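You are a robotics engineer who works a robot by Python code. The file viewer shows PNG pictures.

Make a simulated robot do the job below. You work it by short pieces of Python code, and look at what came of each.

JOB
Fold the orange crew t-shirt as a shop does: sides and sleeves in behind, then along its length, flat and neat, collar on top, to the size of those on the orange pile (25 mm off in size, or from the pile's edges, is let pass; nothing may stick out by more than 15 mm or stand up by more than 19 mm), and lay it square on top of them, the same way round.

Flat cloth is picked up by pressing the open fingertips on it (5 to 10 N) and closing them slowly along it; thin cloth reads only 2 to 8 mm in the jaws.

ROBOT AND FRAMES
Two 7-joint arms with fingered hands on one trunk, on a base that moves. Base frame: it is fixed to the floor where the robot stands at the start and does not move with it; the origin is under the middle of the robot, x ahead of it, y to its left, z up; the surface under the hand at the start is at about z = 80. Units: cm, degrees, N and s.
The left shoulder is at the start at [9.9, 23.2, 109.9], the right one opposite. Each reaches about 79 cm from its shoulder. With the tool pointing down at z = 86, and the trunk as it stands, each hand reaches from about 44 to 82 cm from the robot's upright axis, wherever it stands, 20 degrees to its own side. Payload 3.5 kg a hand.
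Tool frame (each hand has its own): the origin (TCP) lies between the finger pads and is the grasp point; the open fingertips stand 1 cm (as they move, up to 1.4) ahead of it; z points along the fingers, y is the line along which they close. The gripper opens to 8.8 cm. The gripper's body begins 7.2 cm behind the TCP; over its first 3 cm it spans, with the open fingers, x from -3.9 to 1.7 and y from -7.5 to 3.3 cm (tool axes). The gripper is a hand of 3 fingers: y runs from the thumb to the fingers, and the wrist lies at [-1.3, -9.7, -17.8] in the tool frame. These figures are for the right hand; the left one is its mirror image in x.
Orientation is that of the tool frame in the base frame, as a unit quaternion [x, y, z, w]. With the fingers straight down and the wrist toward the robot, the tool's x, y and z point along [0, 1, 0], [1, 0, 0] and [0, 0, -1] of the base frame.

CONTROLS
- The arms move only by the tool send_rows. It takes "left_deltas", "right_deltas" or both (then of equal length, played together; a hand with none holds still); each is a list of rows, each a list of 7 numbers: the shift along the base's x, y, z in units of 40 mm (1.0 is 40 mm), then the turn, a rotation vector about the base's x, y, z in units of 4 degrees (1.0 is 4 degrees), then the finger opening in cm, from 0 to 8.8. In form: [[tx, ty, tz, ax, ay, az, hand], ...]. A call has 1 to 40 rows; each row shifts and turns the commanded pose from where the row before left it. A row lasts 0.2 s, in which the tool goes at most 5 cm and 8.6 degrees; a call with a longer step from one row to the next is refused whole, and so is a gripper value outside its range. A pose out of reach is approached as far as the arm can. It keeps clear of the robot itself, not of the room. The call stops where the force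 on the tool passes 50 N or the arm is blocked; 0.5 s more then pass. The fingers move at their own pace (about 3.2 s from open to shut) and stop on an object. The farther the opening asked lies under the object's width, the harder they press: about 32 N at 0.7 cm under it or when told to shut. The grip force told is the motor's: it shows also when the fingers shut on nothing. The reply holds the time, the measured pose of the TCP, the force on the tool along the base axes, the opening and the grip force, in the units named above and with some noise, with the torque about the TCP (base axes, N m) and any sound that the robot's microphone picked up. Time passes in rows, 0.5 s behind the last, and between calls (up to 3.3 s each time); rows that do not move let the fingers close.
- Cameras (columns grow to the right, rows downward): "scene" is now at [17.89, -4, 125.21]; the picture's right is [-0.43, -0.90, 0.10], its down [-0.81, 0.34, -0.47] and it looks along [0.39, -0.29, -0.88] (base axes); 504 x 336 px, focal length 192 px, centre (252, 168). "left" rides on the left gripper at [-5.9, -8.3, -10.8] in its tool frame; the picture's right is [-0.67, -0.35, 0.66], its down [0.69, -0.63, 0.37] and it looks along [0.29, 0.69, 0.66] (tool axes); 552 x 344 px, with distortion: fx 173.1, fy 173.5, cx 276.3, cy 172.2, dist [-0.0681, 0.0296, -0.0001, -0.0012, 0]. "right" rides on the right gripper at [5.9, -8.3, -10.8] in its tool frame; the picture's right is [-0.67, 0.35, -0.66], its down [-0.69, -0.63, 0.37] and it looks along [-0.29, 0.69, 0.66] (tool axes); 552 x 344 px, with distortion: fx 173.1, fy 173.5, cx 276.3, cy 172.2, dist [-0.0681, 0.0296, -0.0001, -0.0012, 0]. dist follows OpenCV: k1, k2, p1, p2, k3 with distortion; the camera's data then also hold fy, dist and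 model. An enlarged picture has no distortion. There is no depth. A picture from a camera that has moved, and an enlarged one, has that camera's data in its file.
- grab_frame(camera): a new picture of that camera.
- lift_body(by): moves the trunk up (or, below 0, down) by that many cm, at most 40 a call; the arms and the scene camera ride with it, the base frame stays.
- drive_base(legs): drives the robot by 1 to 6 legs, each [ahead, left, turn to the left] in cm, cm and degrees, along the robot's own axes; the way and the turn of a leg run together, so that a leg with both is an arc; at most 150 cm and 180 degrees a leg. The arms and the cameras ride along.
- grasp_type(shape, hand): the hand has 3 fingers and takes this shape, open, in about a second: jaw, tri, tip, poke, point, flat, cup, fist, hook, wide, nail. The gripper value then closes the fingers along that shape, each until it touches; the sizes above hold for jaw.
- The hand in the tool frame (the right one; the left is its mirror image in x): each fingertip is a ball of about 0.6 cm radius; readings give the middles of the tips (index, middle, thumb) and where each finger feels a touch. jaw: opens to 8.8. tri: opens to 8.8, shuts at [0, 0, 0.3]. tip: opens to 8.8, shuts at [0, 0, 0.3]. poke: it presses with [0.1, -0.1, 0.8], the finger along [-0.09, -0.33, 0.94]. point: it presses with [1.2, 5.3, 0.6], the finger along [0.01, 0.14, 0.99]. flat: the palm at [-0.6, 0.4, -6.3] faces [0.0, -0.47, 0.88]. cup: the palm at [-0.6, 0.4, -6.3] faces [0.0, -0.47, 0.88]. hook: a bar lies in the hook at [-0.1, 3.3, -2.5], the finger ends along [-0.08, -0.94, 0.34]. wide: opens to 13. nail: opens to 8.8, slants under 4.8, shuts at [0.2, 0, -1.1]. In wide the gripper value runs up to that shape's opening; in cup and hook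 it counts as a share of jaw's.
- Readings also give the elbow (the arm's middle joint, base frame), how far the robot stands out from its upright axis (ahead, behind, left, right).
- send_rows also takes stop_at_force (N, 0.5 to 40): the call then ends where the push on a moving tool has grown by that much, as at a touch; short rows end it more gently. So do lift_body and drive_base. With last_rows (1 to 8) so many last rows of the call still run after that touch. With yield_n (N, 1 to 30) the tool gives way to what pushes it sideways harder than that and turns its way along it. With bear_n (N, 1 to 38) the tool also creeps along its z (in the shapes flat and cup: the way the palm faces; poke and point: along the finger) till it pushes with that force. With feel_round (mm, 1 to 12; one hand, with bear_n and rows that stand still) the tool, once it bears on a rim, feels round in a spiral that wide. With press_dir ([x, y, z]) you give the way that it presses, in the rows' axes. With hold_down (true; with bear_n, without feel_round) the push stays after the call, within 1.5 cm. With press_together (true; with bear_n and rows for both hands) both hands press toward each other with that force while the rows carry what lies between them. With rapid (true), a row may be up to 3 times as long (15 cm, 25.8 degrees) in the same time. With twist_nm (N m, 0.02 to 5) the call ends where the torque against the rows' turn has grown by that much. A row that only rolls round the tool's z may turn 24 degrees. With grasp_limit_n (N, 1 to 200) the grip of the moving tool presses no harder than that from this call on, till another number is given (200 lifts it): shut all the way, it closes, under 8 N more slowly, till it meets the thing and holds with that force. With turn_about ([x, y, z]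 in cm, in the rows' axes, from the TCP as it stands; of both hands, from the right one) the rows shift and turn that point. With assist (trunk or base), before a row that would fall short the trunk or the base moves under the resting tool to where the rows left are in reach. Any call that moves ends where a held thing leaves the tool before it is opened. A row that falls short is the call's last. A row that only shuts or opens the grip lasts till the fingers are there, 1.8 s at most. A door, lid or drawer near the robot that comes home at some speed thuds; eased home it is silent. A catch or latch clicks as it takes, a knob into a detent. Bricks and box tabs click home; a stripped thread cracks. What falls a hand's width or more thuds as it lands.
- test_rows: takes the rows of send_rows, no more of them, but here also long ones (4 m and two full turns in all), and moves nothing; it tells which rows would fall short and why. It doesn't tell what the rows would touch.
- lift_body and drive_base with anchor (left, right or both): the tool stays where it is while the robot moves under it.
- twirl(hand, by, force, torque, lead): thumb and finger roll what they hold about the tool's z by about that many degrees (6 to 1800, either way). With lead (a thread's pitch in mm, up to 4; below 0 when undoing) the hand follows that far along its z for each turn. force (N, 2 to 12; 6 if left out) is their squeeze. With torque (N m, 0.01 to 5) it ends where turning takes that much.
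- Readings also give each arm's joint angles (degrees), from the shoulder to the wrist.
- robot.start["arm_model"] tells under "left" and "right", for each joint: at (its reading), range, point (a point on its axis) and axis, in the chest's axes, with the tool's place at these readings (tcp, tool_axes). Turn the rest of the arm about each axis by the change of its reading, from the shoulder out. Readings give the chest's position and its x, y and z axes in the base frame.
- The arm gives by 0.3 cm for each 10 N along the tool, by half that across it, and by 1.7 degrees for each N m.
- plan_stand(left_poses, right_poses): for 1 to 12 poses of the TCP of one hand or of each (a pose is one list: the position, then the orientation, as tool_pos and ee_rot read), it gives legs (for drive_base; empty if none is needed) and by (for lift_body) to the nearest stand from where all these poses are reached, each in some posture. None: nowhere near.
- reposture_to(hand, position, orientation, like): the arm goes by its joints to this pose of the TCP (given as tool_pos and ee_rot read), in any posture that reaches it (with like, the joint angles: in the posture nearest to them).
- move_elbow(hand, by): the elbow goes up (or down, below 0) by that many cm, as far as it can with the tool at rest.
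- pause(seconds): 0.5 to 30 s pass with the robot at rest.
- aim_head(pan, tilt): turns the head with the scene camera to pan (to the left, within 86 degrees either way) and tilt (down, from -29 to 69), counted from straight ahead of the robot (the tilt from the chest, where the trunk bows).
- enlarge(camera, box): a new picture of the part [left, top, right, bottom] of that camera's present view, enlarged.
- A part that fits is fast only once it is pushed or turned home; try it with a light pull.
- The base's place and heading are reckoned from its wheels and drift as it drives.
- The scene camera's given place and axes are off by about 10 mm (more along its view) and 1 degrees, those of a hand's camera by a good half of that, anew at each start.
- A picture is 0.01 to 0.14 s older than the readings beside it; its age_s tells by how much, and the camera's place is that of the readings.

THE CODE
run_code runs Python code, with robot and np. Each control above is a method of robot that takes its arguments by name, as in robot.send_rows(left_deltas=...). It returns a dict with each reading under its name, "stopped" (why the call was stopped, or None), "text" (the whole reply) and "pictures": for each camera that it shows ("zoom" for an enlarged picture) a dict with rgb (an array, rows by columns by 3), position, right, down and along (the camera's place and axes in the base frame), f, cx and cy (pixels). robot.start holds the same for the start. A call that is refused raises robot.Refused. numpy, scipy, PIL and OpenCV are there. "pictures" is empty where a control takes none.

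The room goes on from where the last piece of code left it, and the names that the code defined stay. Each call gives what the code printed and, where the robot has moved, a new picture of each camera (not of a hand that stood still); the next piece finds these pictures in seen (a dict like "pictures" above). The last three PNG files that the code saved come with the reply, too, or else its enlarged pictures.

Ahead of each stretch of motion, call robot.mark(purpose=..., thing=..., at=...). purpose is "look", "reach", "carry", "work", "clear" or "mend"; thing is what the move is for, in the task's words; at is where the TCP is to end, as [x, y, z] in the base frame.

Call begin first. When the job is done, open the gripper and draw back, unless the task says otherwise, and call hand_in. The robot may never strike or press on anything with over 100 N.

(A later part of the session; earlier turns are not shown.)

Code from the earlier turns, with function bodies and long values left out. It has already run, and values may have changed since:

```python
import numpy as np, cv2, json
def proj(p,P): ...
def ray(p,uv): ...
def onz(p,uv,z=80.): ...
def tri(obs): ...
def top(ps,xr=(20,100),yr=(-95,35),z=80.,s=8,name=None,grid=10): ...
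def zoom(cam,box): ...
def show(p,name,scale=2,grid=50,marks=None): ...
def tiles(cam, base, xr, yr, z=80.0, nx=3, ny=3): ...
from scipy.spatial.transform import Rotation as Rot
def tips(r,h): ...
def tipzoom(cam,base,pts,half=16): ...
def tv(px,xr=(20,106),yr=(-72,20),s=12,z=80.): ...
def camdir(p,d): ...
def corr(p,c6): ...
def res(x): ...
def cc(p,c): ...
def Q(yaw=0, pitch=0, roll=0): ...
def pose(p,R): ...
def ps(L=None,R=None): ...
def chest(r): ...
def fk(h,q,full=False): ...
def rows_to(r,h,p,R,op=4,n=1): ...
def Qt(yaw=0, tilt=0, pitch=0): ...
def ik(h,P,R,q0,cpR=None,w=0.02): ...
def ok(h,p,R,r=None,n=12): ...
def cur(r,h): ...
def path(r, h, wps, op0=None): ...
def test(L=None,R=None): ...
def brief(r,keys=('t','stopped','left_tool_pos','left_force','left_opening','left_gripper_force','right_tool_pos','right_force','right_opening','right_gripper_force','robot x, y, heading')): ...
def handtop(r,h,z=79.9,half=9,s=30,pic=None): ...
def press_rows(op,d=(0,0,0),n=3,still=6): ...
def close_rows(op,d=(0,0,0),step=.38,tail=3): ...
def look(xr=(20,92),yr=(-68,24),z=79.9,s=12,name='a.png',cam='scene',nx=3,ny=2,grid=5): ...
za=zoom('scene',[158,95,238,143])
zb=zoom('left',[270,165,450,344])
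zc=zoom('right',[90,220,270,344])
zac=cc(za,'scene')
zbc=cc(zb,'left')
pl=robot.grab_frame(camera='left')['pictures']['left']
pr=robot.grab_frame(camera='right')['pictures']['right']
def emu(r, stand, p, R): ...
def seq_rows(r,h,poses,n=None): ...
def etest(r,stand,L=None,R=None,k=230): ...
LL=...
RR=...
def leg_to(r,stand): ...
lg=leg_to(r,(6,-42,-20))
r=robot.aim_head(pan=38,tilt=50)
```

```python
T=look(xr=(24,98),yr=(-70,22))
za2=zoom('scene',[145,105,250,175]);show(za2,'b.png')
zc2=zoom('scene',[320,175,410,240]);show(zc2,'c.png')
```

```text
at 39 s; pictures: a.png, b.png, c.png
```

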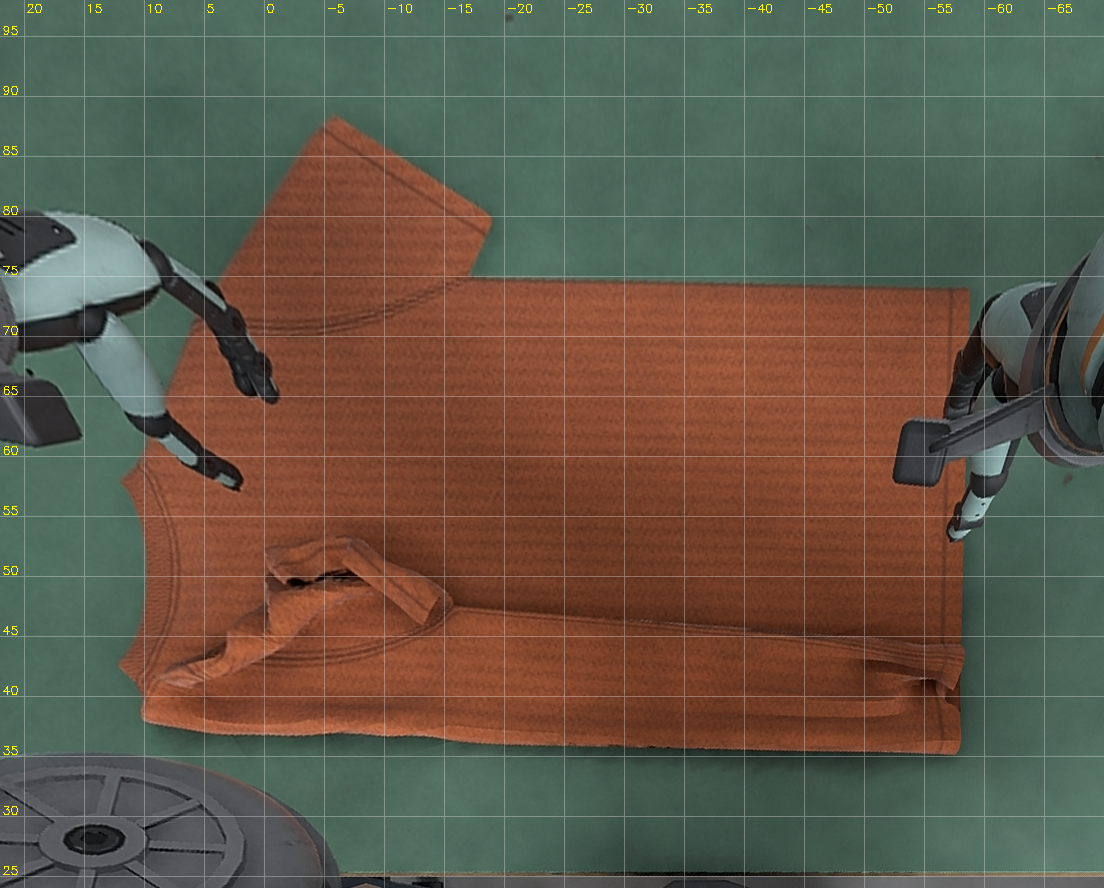

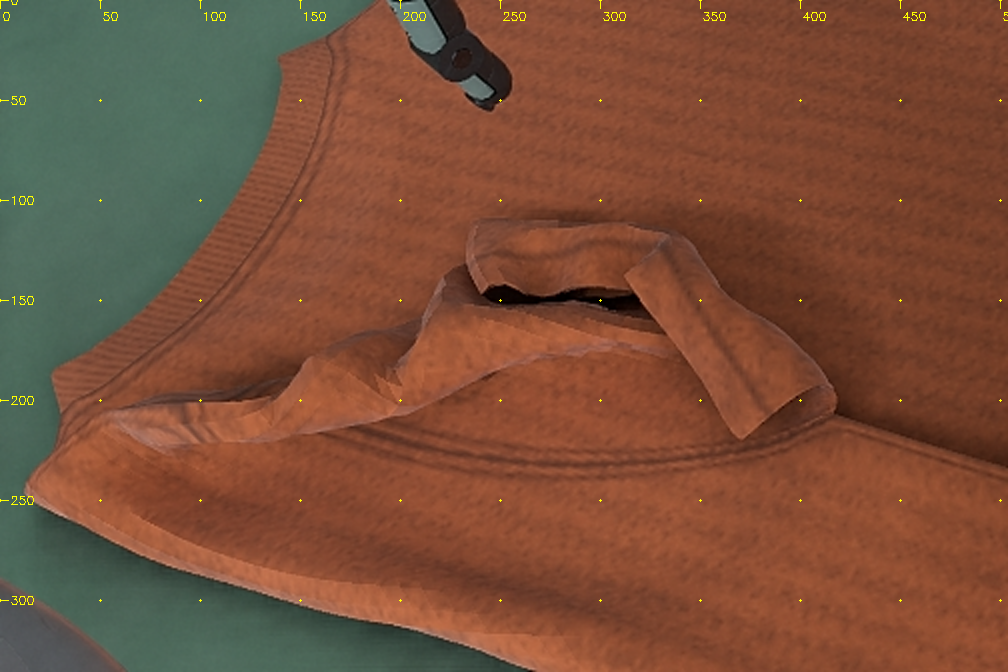

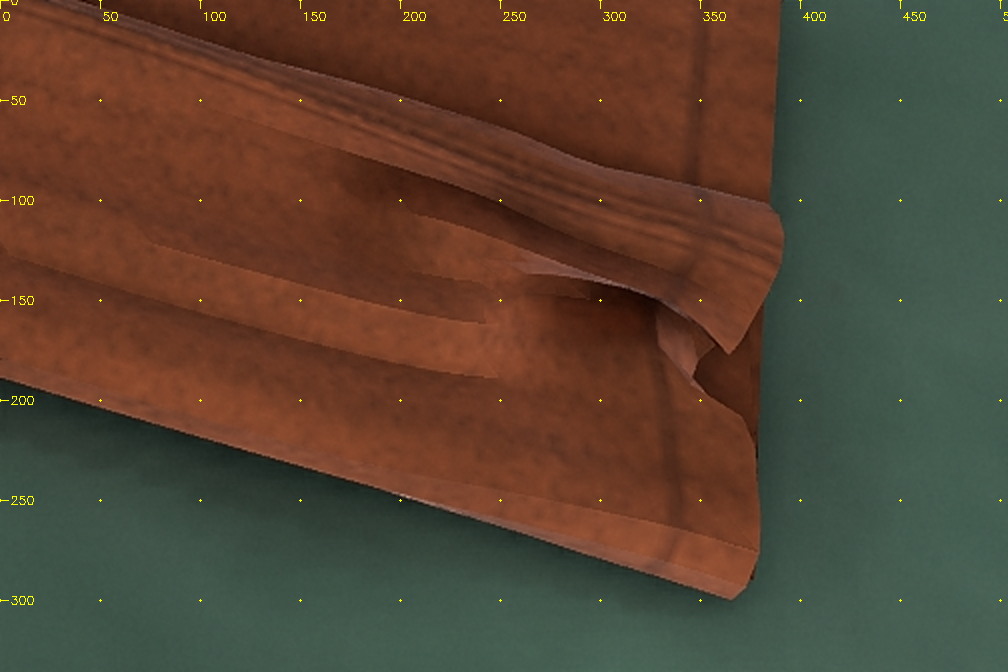

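```python
def go(L=None,R=None,verbose=False,**k):
    global r
    a={}
    if L: a['left_deltas']=L
    if R: a['right_deltas']=R
    t=robot.test_rows(**a)['text']
    if 'fall short' in t: print('NOT SENT',t);return False
    r=robot.send_rows(**a,**k)
    if verbose: print(r['text'])
    else: brief(r)
    return r['stopped'] is None
robot.mark(purpose='mend',thing='bunched near sleeve and hem pleat of the orange t-shirt',at=[51,-4,81.9])
L=path(r,'left',[(6,[51,-4.2,86],Q(10,-8),3.6),(11,[51,-4,81.9],Q(12,-10),3.6),(12,[51,-4,81.9],Q(12,-10),3.6),(22,[51.3,-4,81.9],Q(12,-6),0),(24,[51.3,-4,81.9],Q(12,-6),0)],op0=4.4)
R=path(r,'right',[(9,[39,-55,86],Q(0),0.5),(15,[38,-55.3,81.9],Q(0),0.5),(24,[38,-55.3,81.9],Q(0),0.5)],op0=4.3)
if go(L,R):
    show(zoom('left',[200,130,380,290]),'a.png',grid=0);show(zoom('scene',[145,105,250,175]),'b.png',grid=0);show(zoom('right',[200,130,360,270]),'c.png',grid=0)
```

```text
t: 45.0 | stopped: None | left_tool_pos: [51.33, -4.01, 81.94] | left_force: [-0.3, -0.6, -1.0] | left_opening: 0.32 | left_gripper_force: 32.5 | right_tool_pos: [37.99, -55.42, 81.87] | right_force: [-0.7, 0.2, 0.8] | right_opening: 0.45 | right_gripper_force: 0.0 | robot x, y, heading: [3.28, -39.92, -17.9]
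at 46 s; pictures: scene, right, left, a.png, b.png, c.png
```

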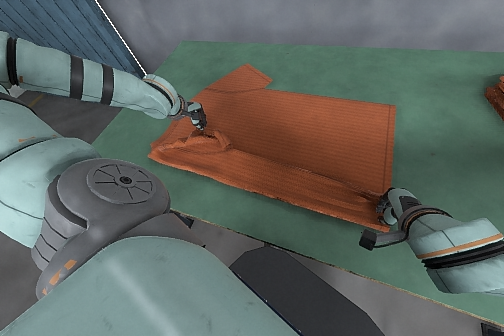

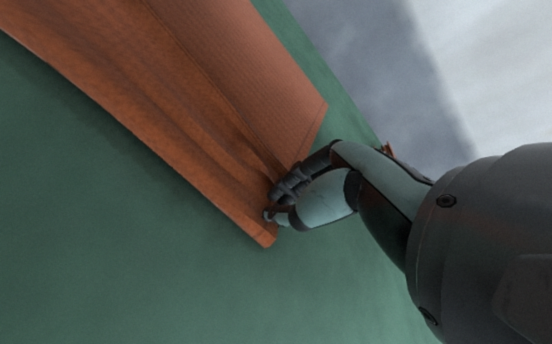

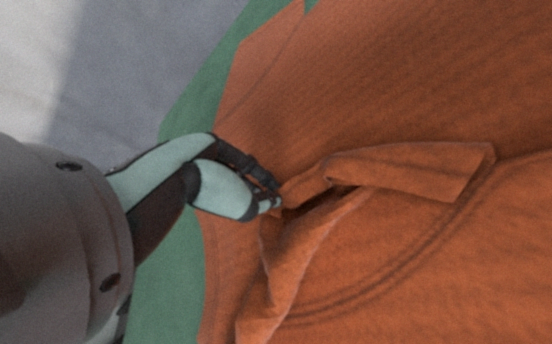

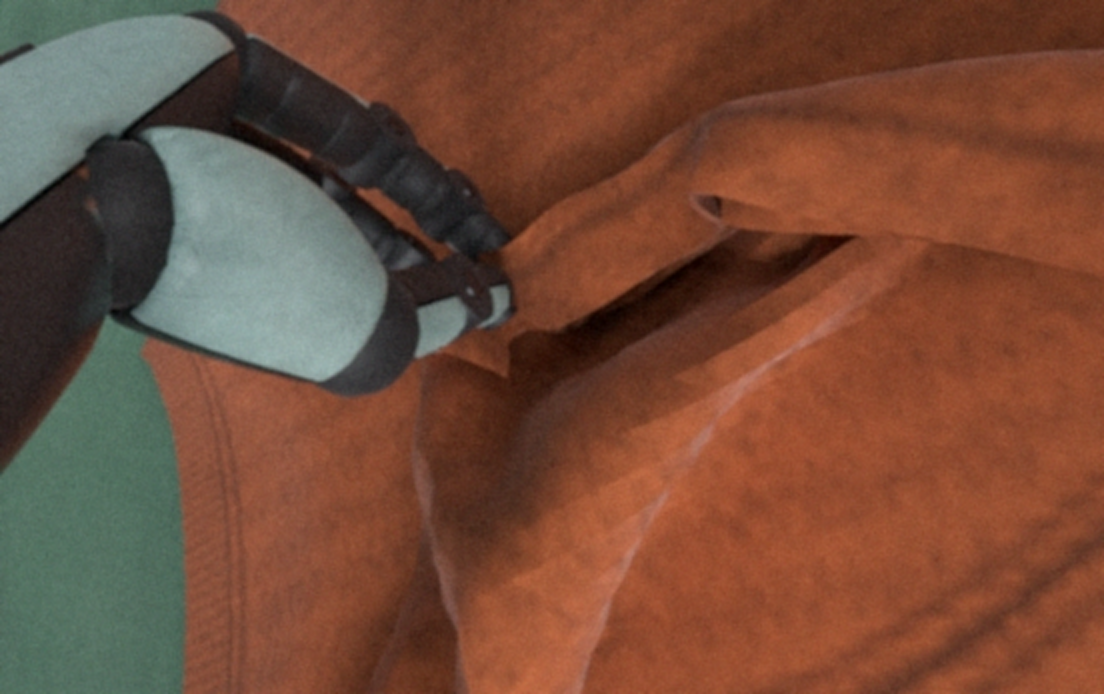

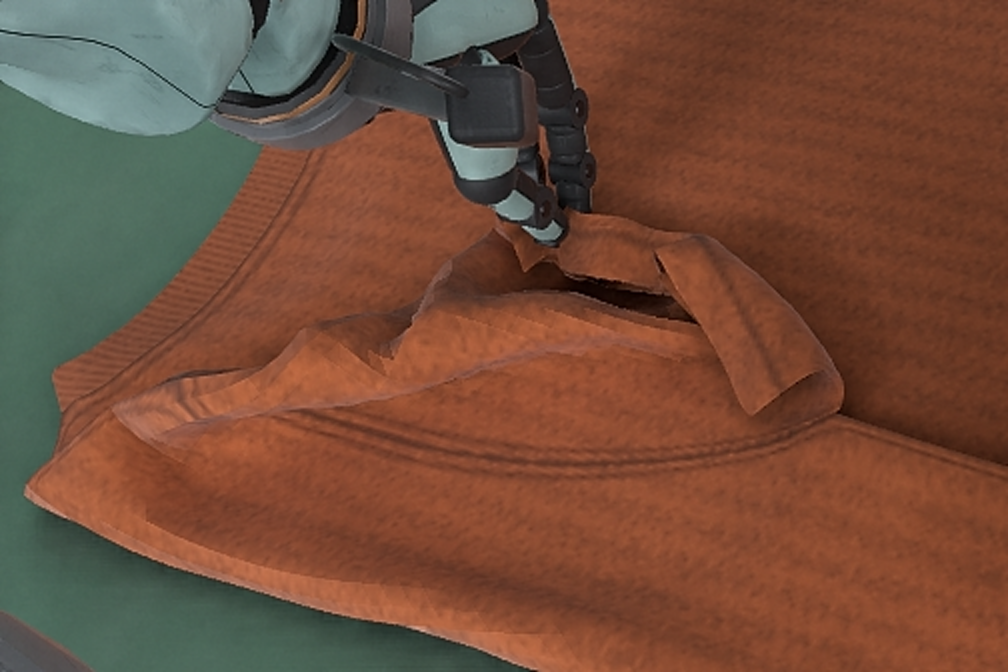

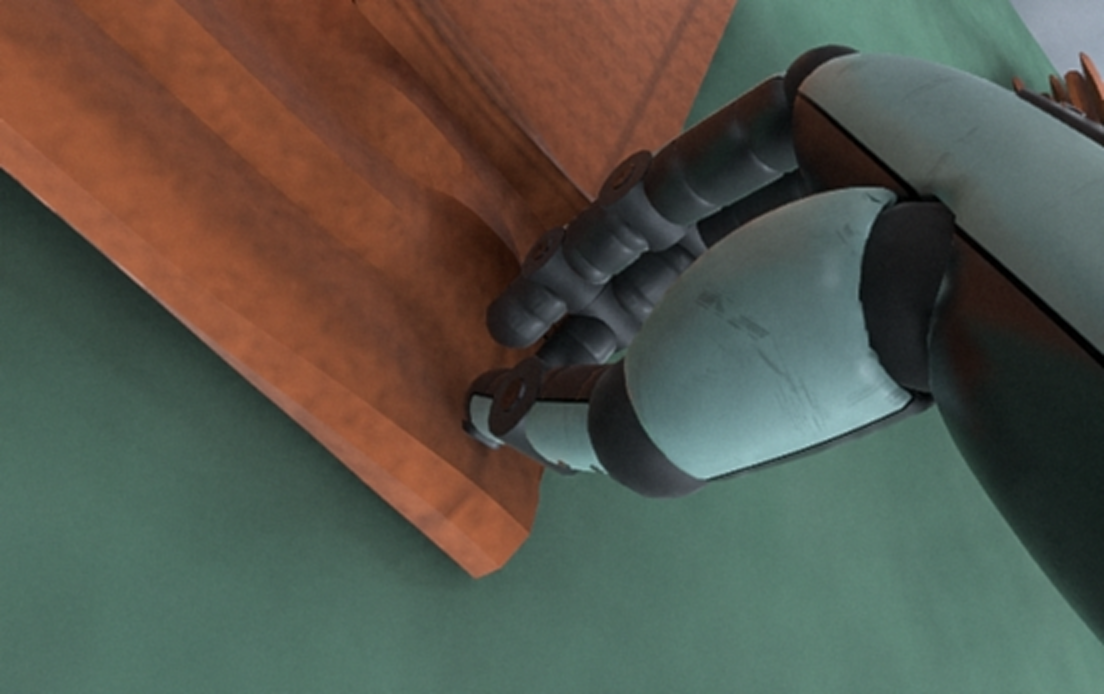

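```python
robot.mark(purpose='mend',thing='bunched near sleeve and hem pleat of the orange t-shirt',at=[56.3,-4.8,84])
L=path(r,'left',[(5,[52.5,-4.2,86],Q(5,-6),0),(13,[56.3,-4.8,84.5],Q(-5,-10),0)])
R=path(r,'right',[(11,[46,-55.3,81.8],Q(0),0.5),(13,[47.5,-55.3,82.6],Q(0),0.5)])
if go(L,R):
    T=look(xr=(24,98),yr=(-70,22));show(zoom('scene',[145,95,260,175]),'b.png',grid=0);show(zoom('scene',[320,160,420,240]),'c.png',grid=0)
```

```text
t: 48.7 | stopped: None | left_tool_pos: [56.32, -4.85, 84.48] | left_force: [-1.9, -0.2, -2.1] | left_opening: 0.21 | left_gripper_force: 31.5 | right_tool_pos: [47.49, -55.28, 82.56] | right_force: [-1.3, -1.0, -1.5] | right_opening: 0.45 | right_gripper_force: 0.2 | robot x, y, heading: [3.28, -39.92, -17.9]
at 49 s; pictures: scene, right, left, a.png, b.png, c.png
```

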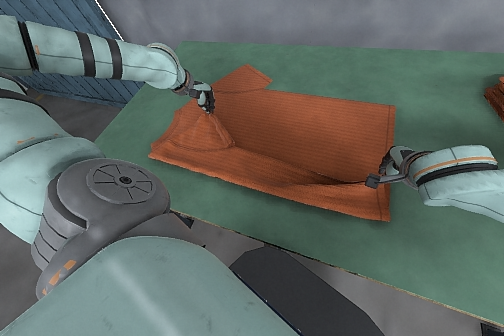

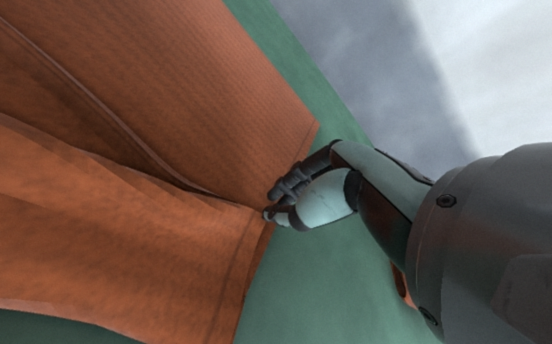

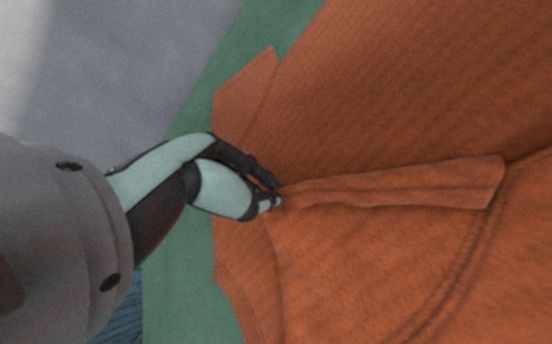

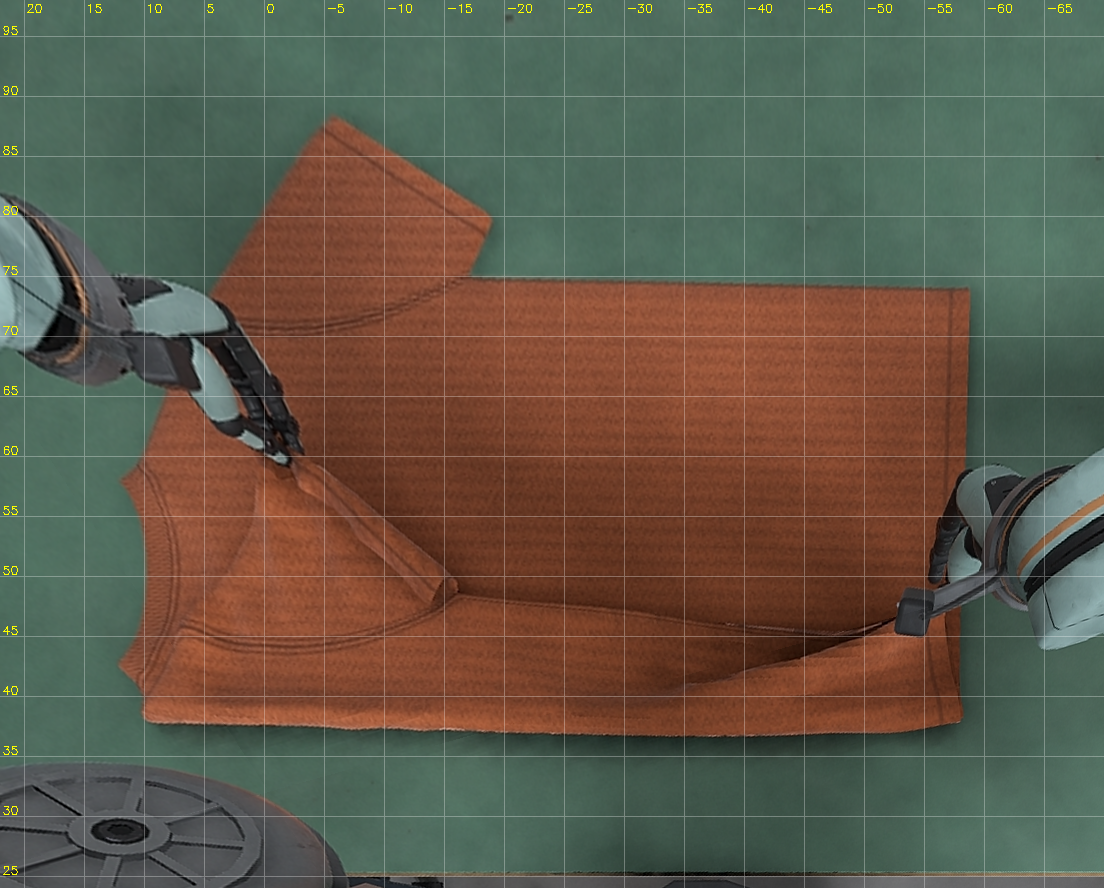

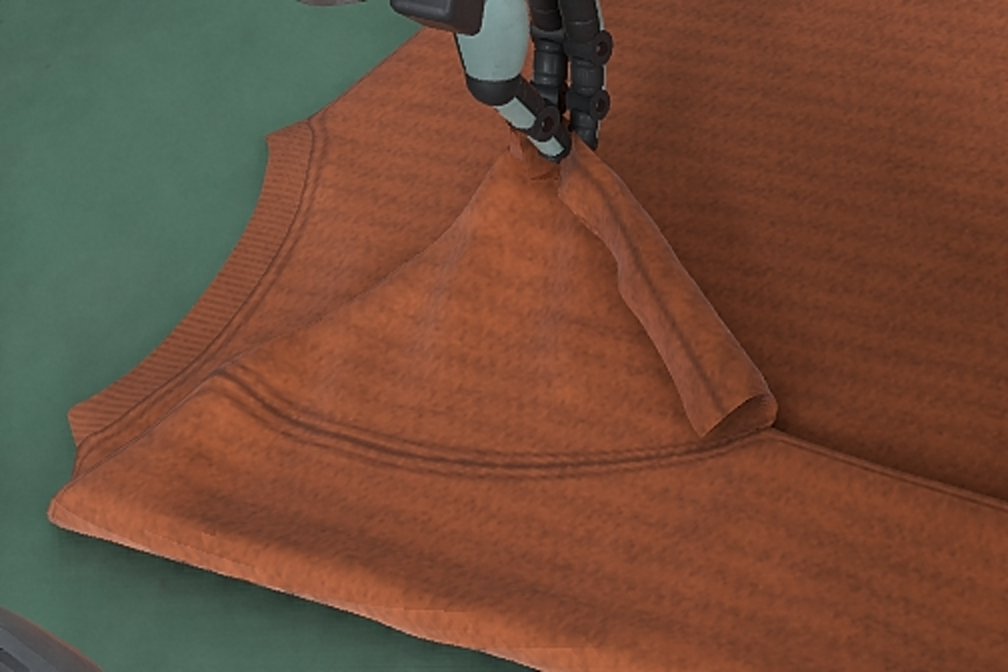

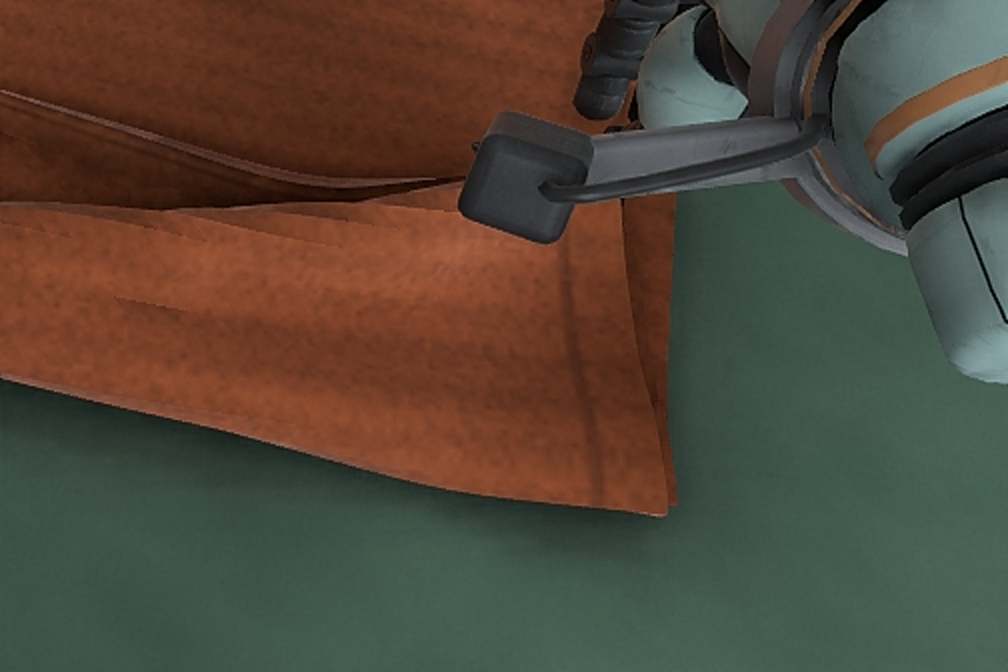

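```python
show(zoom('right',[130,130,350,344]),'a.png',grid=0);show(zoom('right',[230,175,310,250]),'b.png',grid=0)
T=look(cam='right',xr=(30,56),yr=(-62,-26),z=80.8,s=28,name='c.png',nx=1,ny=2,grid=2)
print(r['right_fingertips'],r['text'][-600:])
```

```text
[[0.44, 0.85, 0.28], [-0.89, 0.72, 0.27], [0.03, -0.9, 0.39]] ape: jaw
right_fingertips: [[0.44, 0.85, 0.28], [-0.89, 0.72, 0.27], [0.03, -0.9, 0.39]]
right_joint angles: [87.3, 42.7, -80.3, 119.2, 67.6, -91.0, 111.6]
right_elbow: [28.5, -83.6, 104.9]
left joints allow a turn about the tool's z of: [0.0, -80.0]
right joints allow a turn about the tool's z of: [40.0, -170.0]
trunk travel left (down, up): [-16.4, 29.1]
robot x, y, heading: [3.28, -39.92, -17.9]
stands out: [52.0, 25.0, 58.0, 40.0]
chest position: [6.48, -40.94, 108.34]
chest axes: [[0.9276, -0.2997, -0.223], [0.3072, 0.9516, -0.0014], [0.2126, -0.0672, 0.9748]]
head pan, tilt: [38.0, 50.0]
at 49 s; pictures: a.png, b.png, c.png
```

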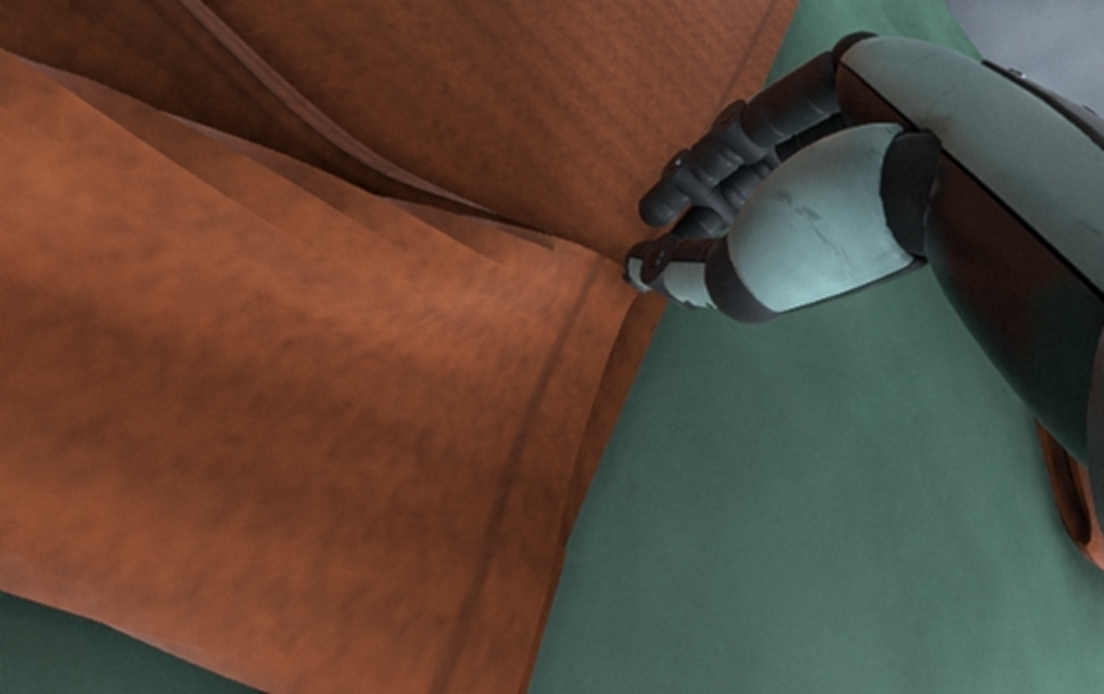

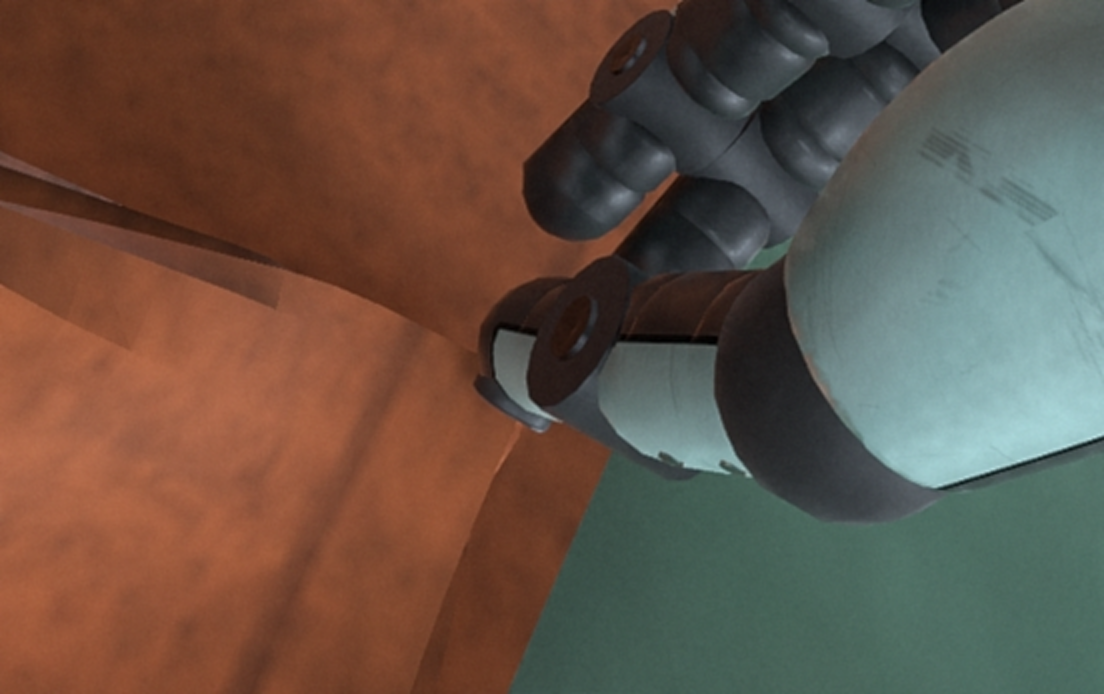

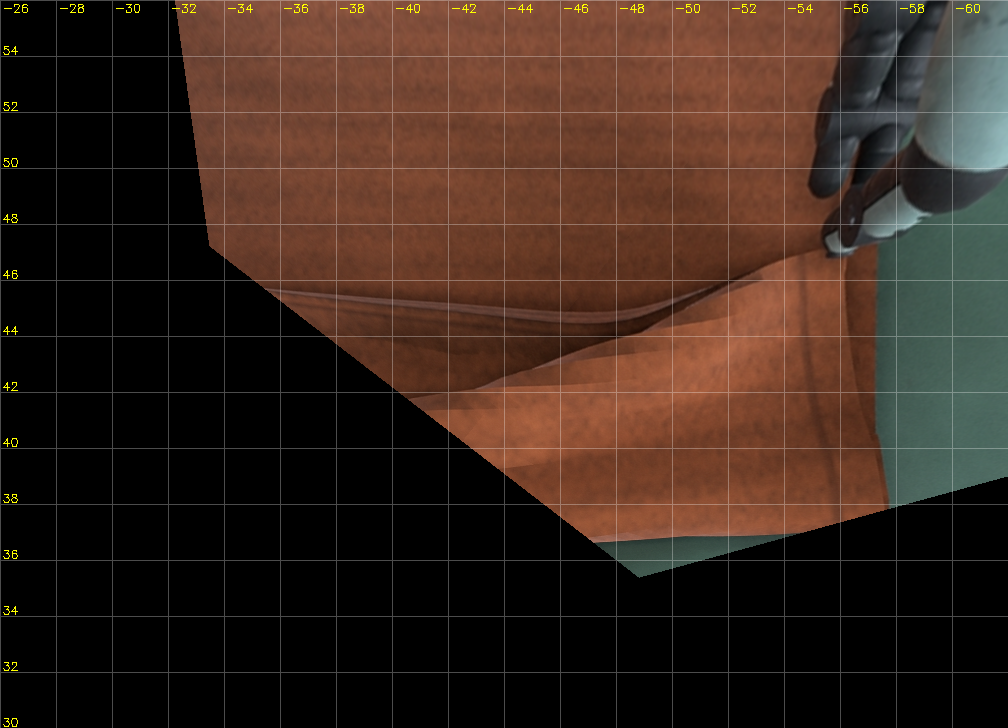

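```python
robot.mark(purpose='mend',thing='near sleeve and hem corner of the orange t-shirt',at=[51,-8.5,86])
L=path(r,'left',[(4,[57,-5,82.4],Q(-5,-10),0),(5,[57,-5,82.4],Q(-5,-10),0),(10,[57.5,-5,82.6],Q(-5,-8),2.8),(14,[57.5,-5.2,86],Q(5,-3),4.5),(22,[51,-8.5,86.5],Q(42),7)])
R=path(r,'right',[(4,[45.6,-54.5,83.2],Q(0),0.5),(9,[45,-54,81.5],Q(0),0.5),(11,[45,-54,81.5],Q(0),0.5),(15,[45,-54,85],Q(0),1.5),(22,[56,-55,88],Q(-5),3)])
if go(L,R):
    T=look(xr=(24,98),yr=(-70,22));show(zoom('scene',[145,95,260,175]),'b.png',grid=0);show(zoom('scene',[300,160,420,240]),'c.png',grid=0)
```

```text
t: 53.6 | stopped: None | left_tool_pos: [50.95, -8.53, 86.52] | left_force: [0.4, 0.2, -1.5] | left_opening: 7.06 | left_gripper_force: 0.1 | right_tool_pos: [56.02, -54.98, 88.09] | right_force: [-0.8, 0.3, -0.3] | right_opening: 2.93 | right_gripper_force: 0.0 | robot x, y, heading: [3.28, -39.92, -17.9]
at 54 s; pictures: scene, right, left, a.png, b.png, c.png
```

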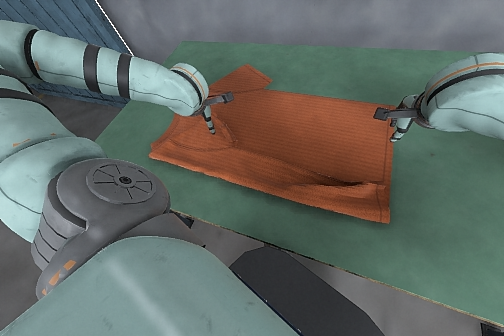

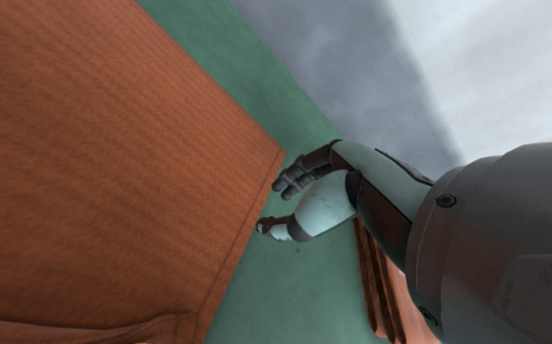

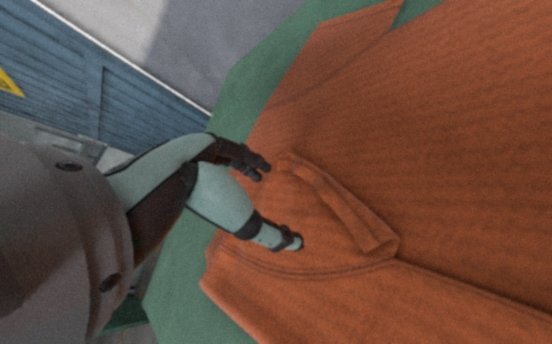

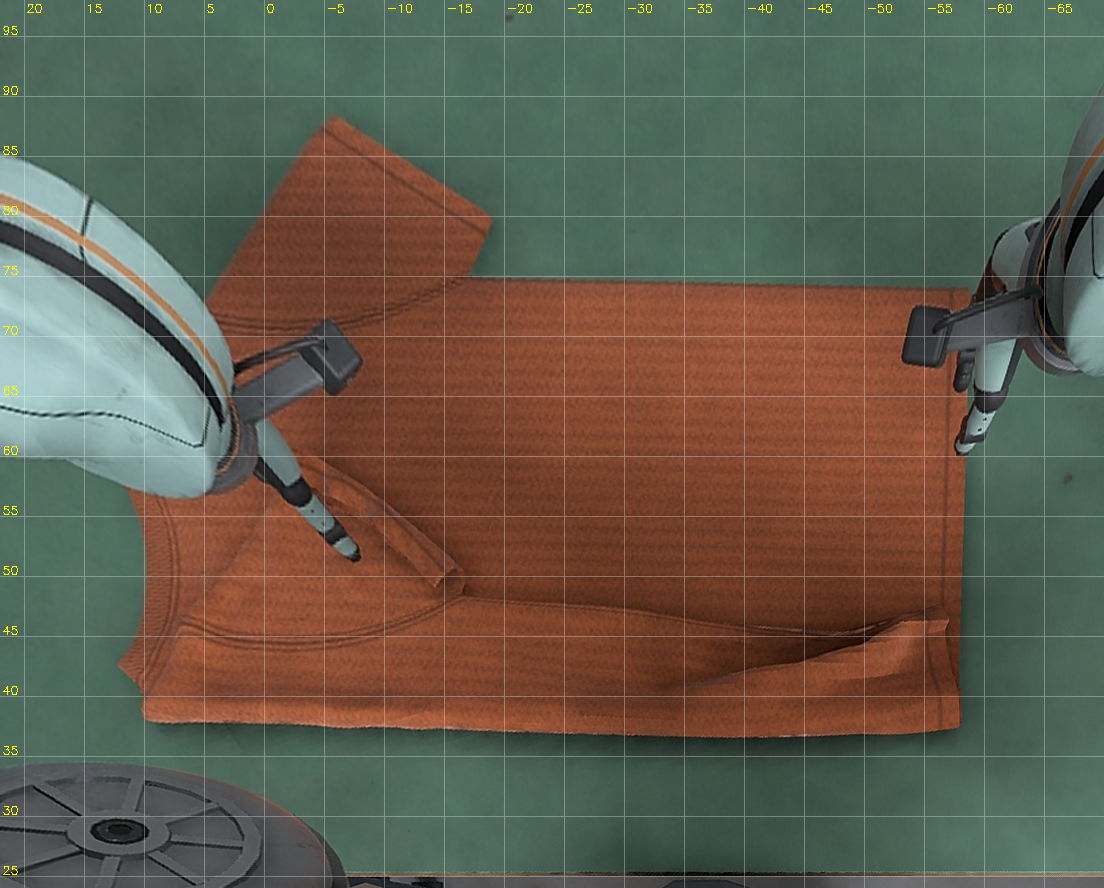

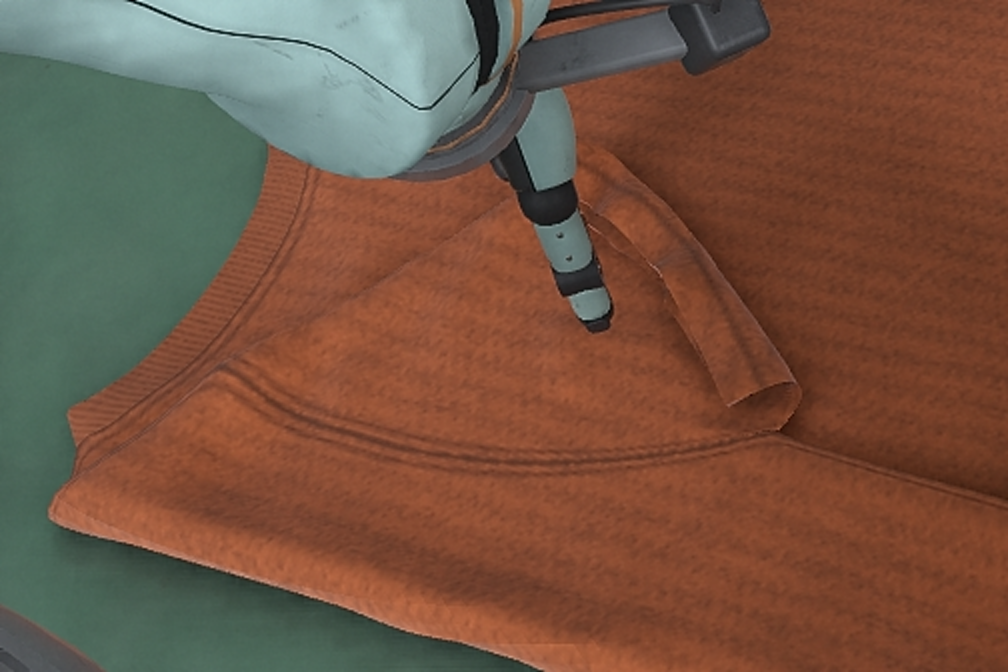

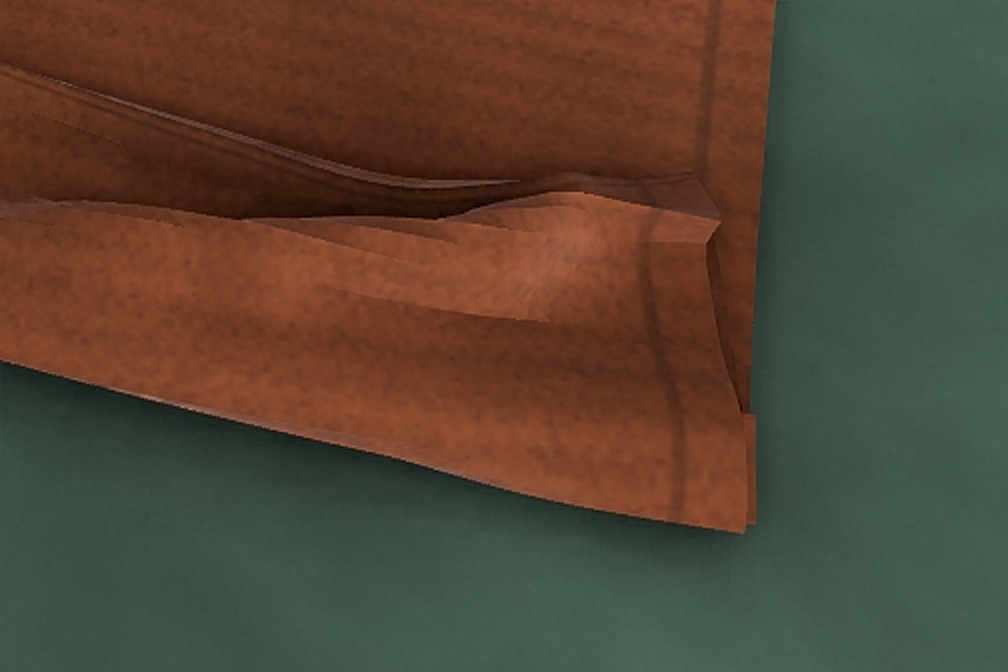

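```python
za=zoom('scene',[190,105,250,160]);zb=zoom('left',[250,135,420,275]);zc=zoom('right',[30,270,220,344])
show(za,'a.png');show(zb,'b.png');show(zc,'c.png')
```

```text
at 54 s; pictures: a.png, b.png, c.png
```

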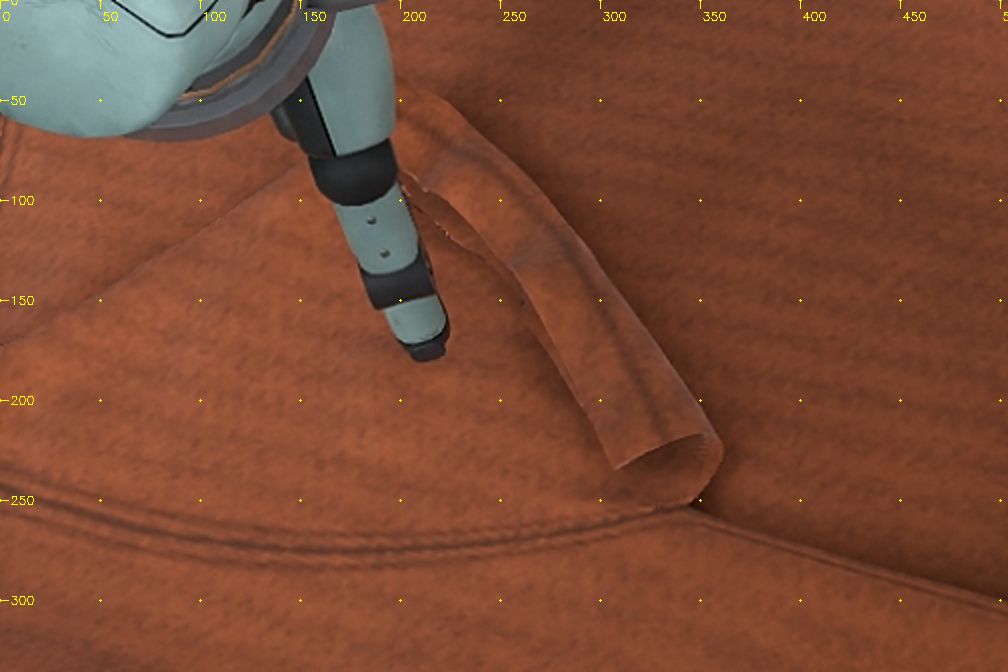

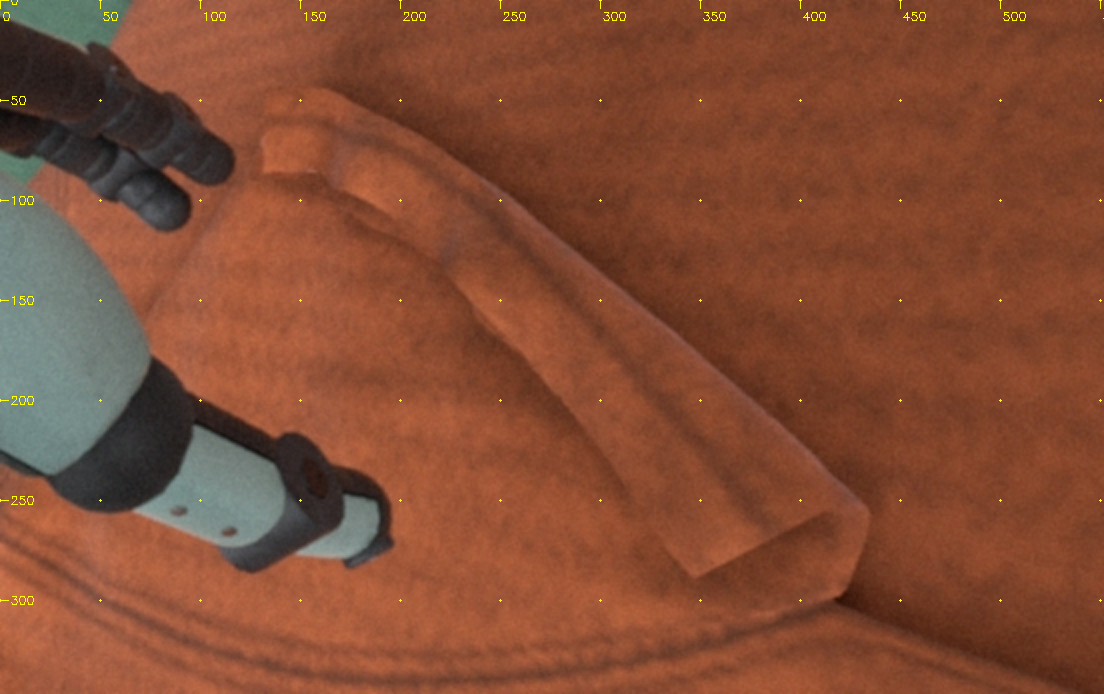

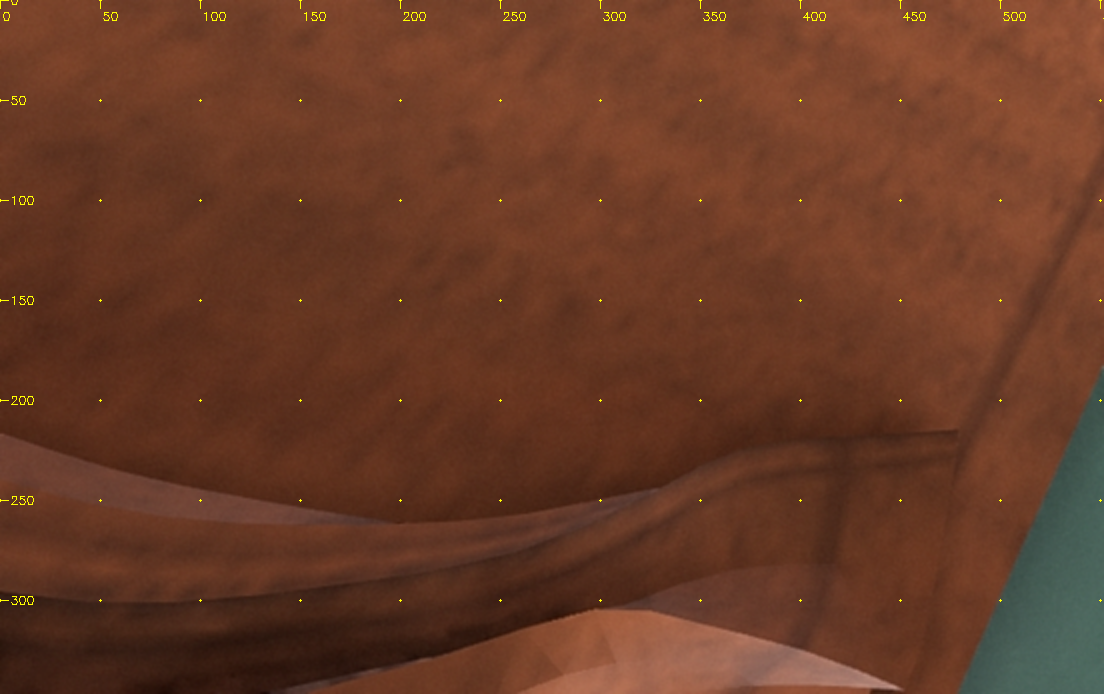

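```python
zac=cc(za,'scene');zbc=cc(zb,'left')
for n,a,b in [('G corner',(308,234),(348,288)),('G fold',(351,217),(420,254)),('mid',(259,136),(226,138)),('armpit',(345,252),(415,300)),('nearL',(213,95),(165,92))]:
    X,e=tri([(zac,a),(zbc,b)]);print(n,X.round(1),e)
top([zbc],xr=(42,64),yr=(-22,4),z=82,s=36,name='a.png',grid=2)
```

```text
G corner [ 48.1 -14.8  81.4] [0.25, 0.25]
G fold [ 49.5 -16.7  81.6] [0.17, 0.17]
mid [ 52.9 -10.2  82.2] [0.22, 0.22]
armpit [ 48.2 -16.4  80.3] [0.29, 0.29]
nearL [55.4 -6.2 81.8] [0.23, 0.23]
at 54 s; pictures: a.png
```

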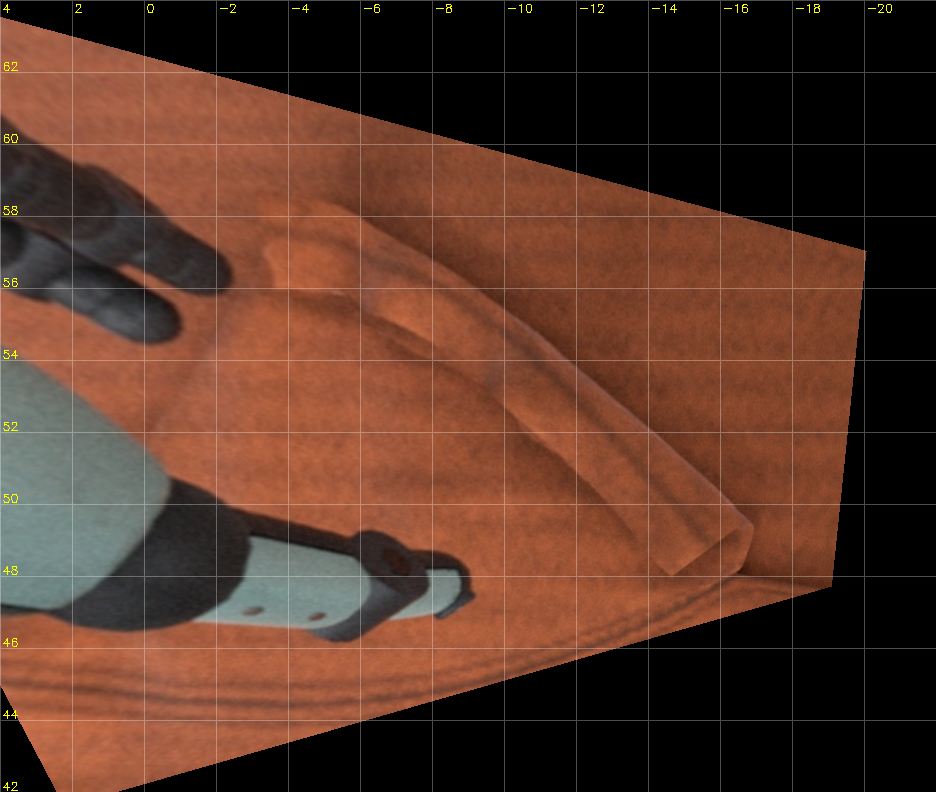

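```python
robot.mark(purpose='mend',thing='curled near cuff of the orange t-shirt',at=[57.3,-14.6,82.1])
L=path(r,'left',[(6,[50.4,-8.8,82.15],Q(48),7),(16,[56.5,-14,82.05],Q(48),7),(19,[59,-15,83.5],Q(45),6.5),(26,[70,-11,88],Q(25),4)])
R=path(r,'right',[(19,[58,-55.3,88],Q(-10),3),(26,[64,-56,87],Q(-22),3)])
if go(L,R):
    T=look(xr=(24,98),yr=(-70,22));show(zoom('scene',[145,95,260,175]),'b.png',grid=0);show(zoom('scene',[300,160,420,240]),'c.png',grid=0)
```

```text
t: 59.2 | stopped: None | left_tool_pos: [70.05, -10.9, 87.98] | left_force: [-0.8, 0.8, -3.1] | left_opening: 3.79 | left_gripper_force: 0.1 | right_tool_pos: [63.98, -55.97, 86.92] | right_force: [-2.2, -0.5, -0.2] | right_opening: 2.93 | right_gripper_force: 0.0 | robot x, y, heading: [3.28, -39.92, -17.9]
at 59 s; pictures: scene, right, left, a.png, b.png, c.png
```

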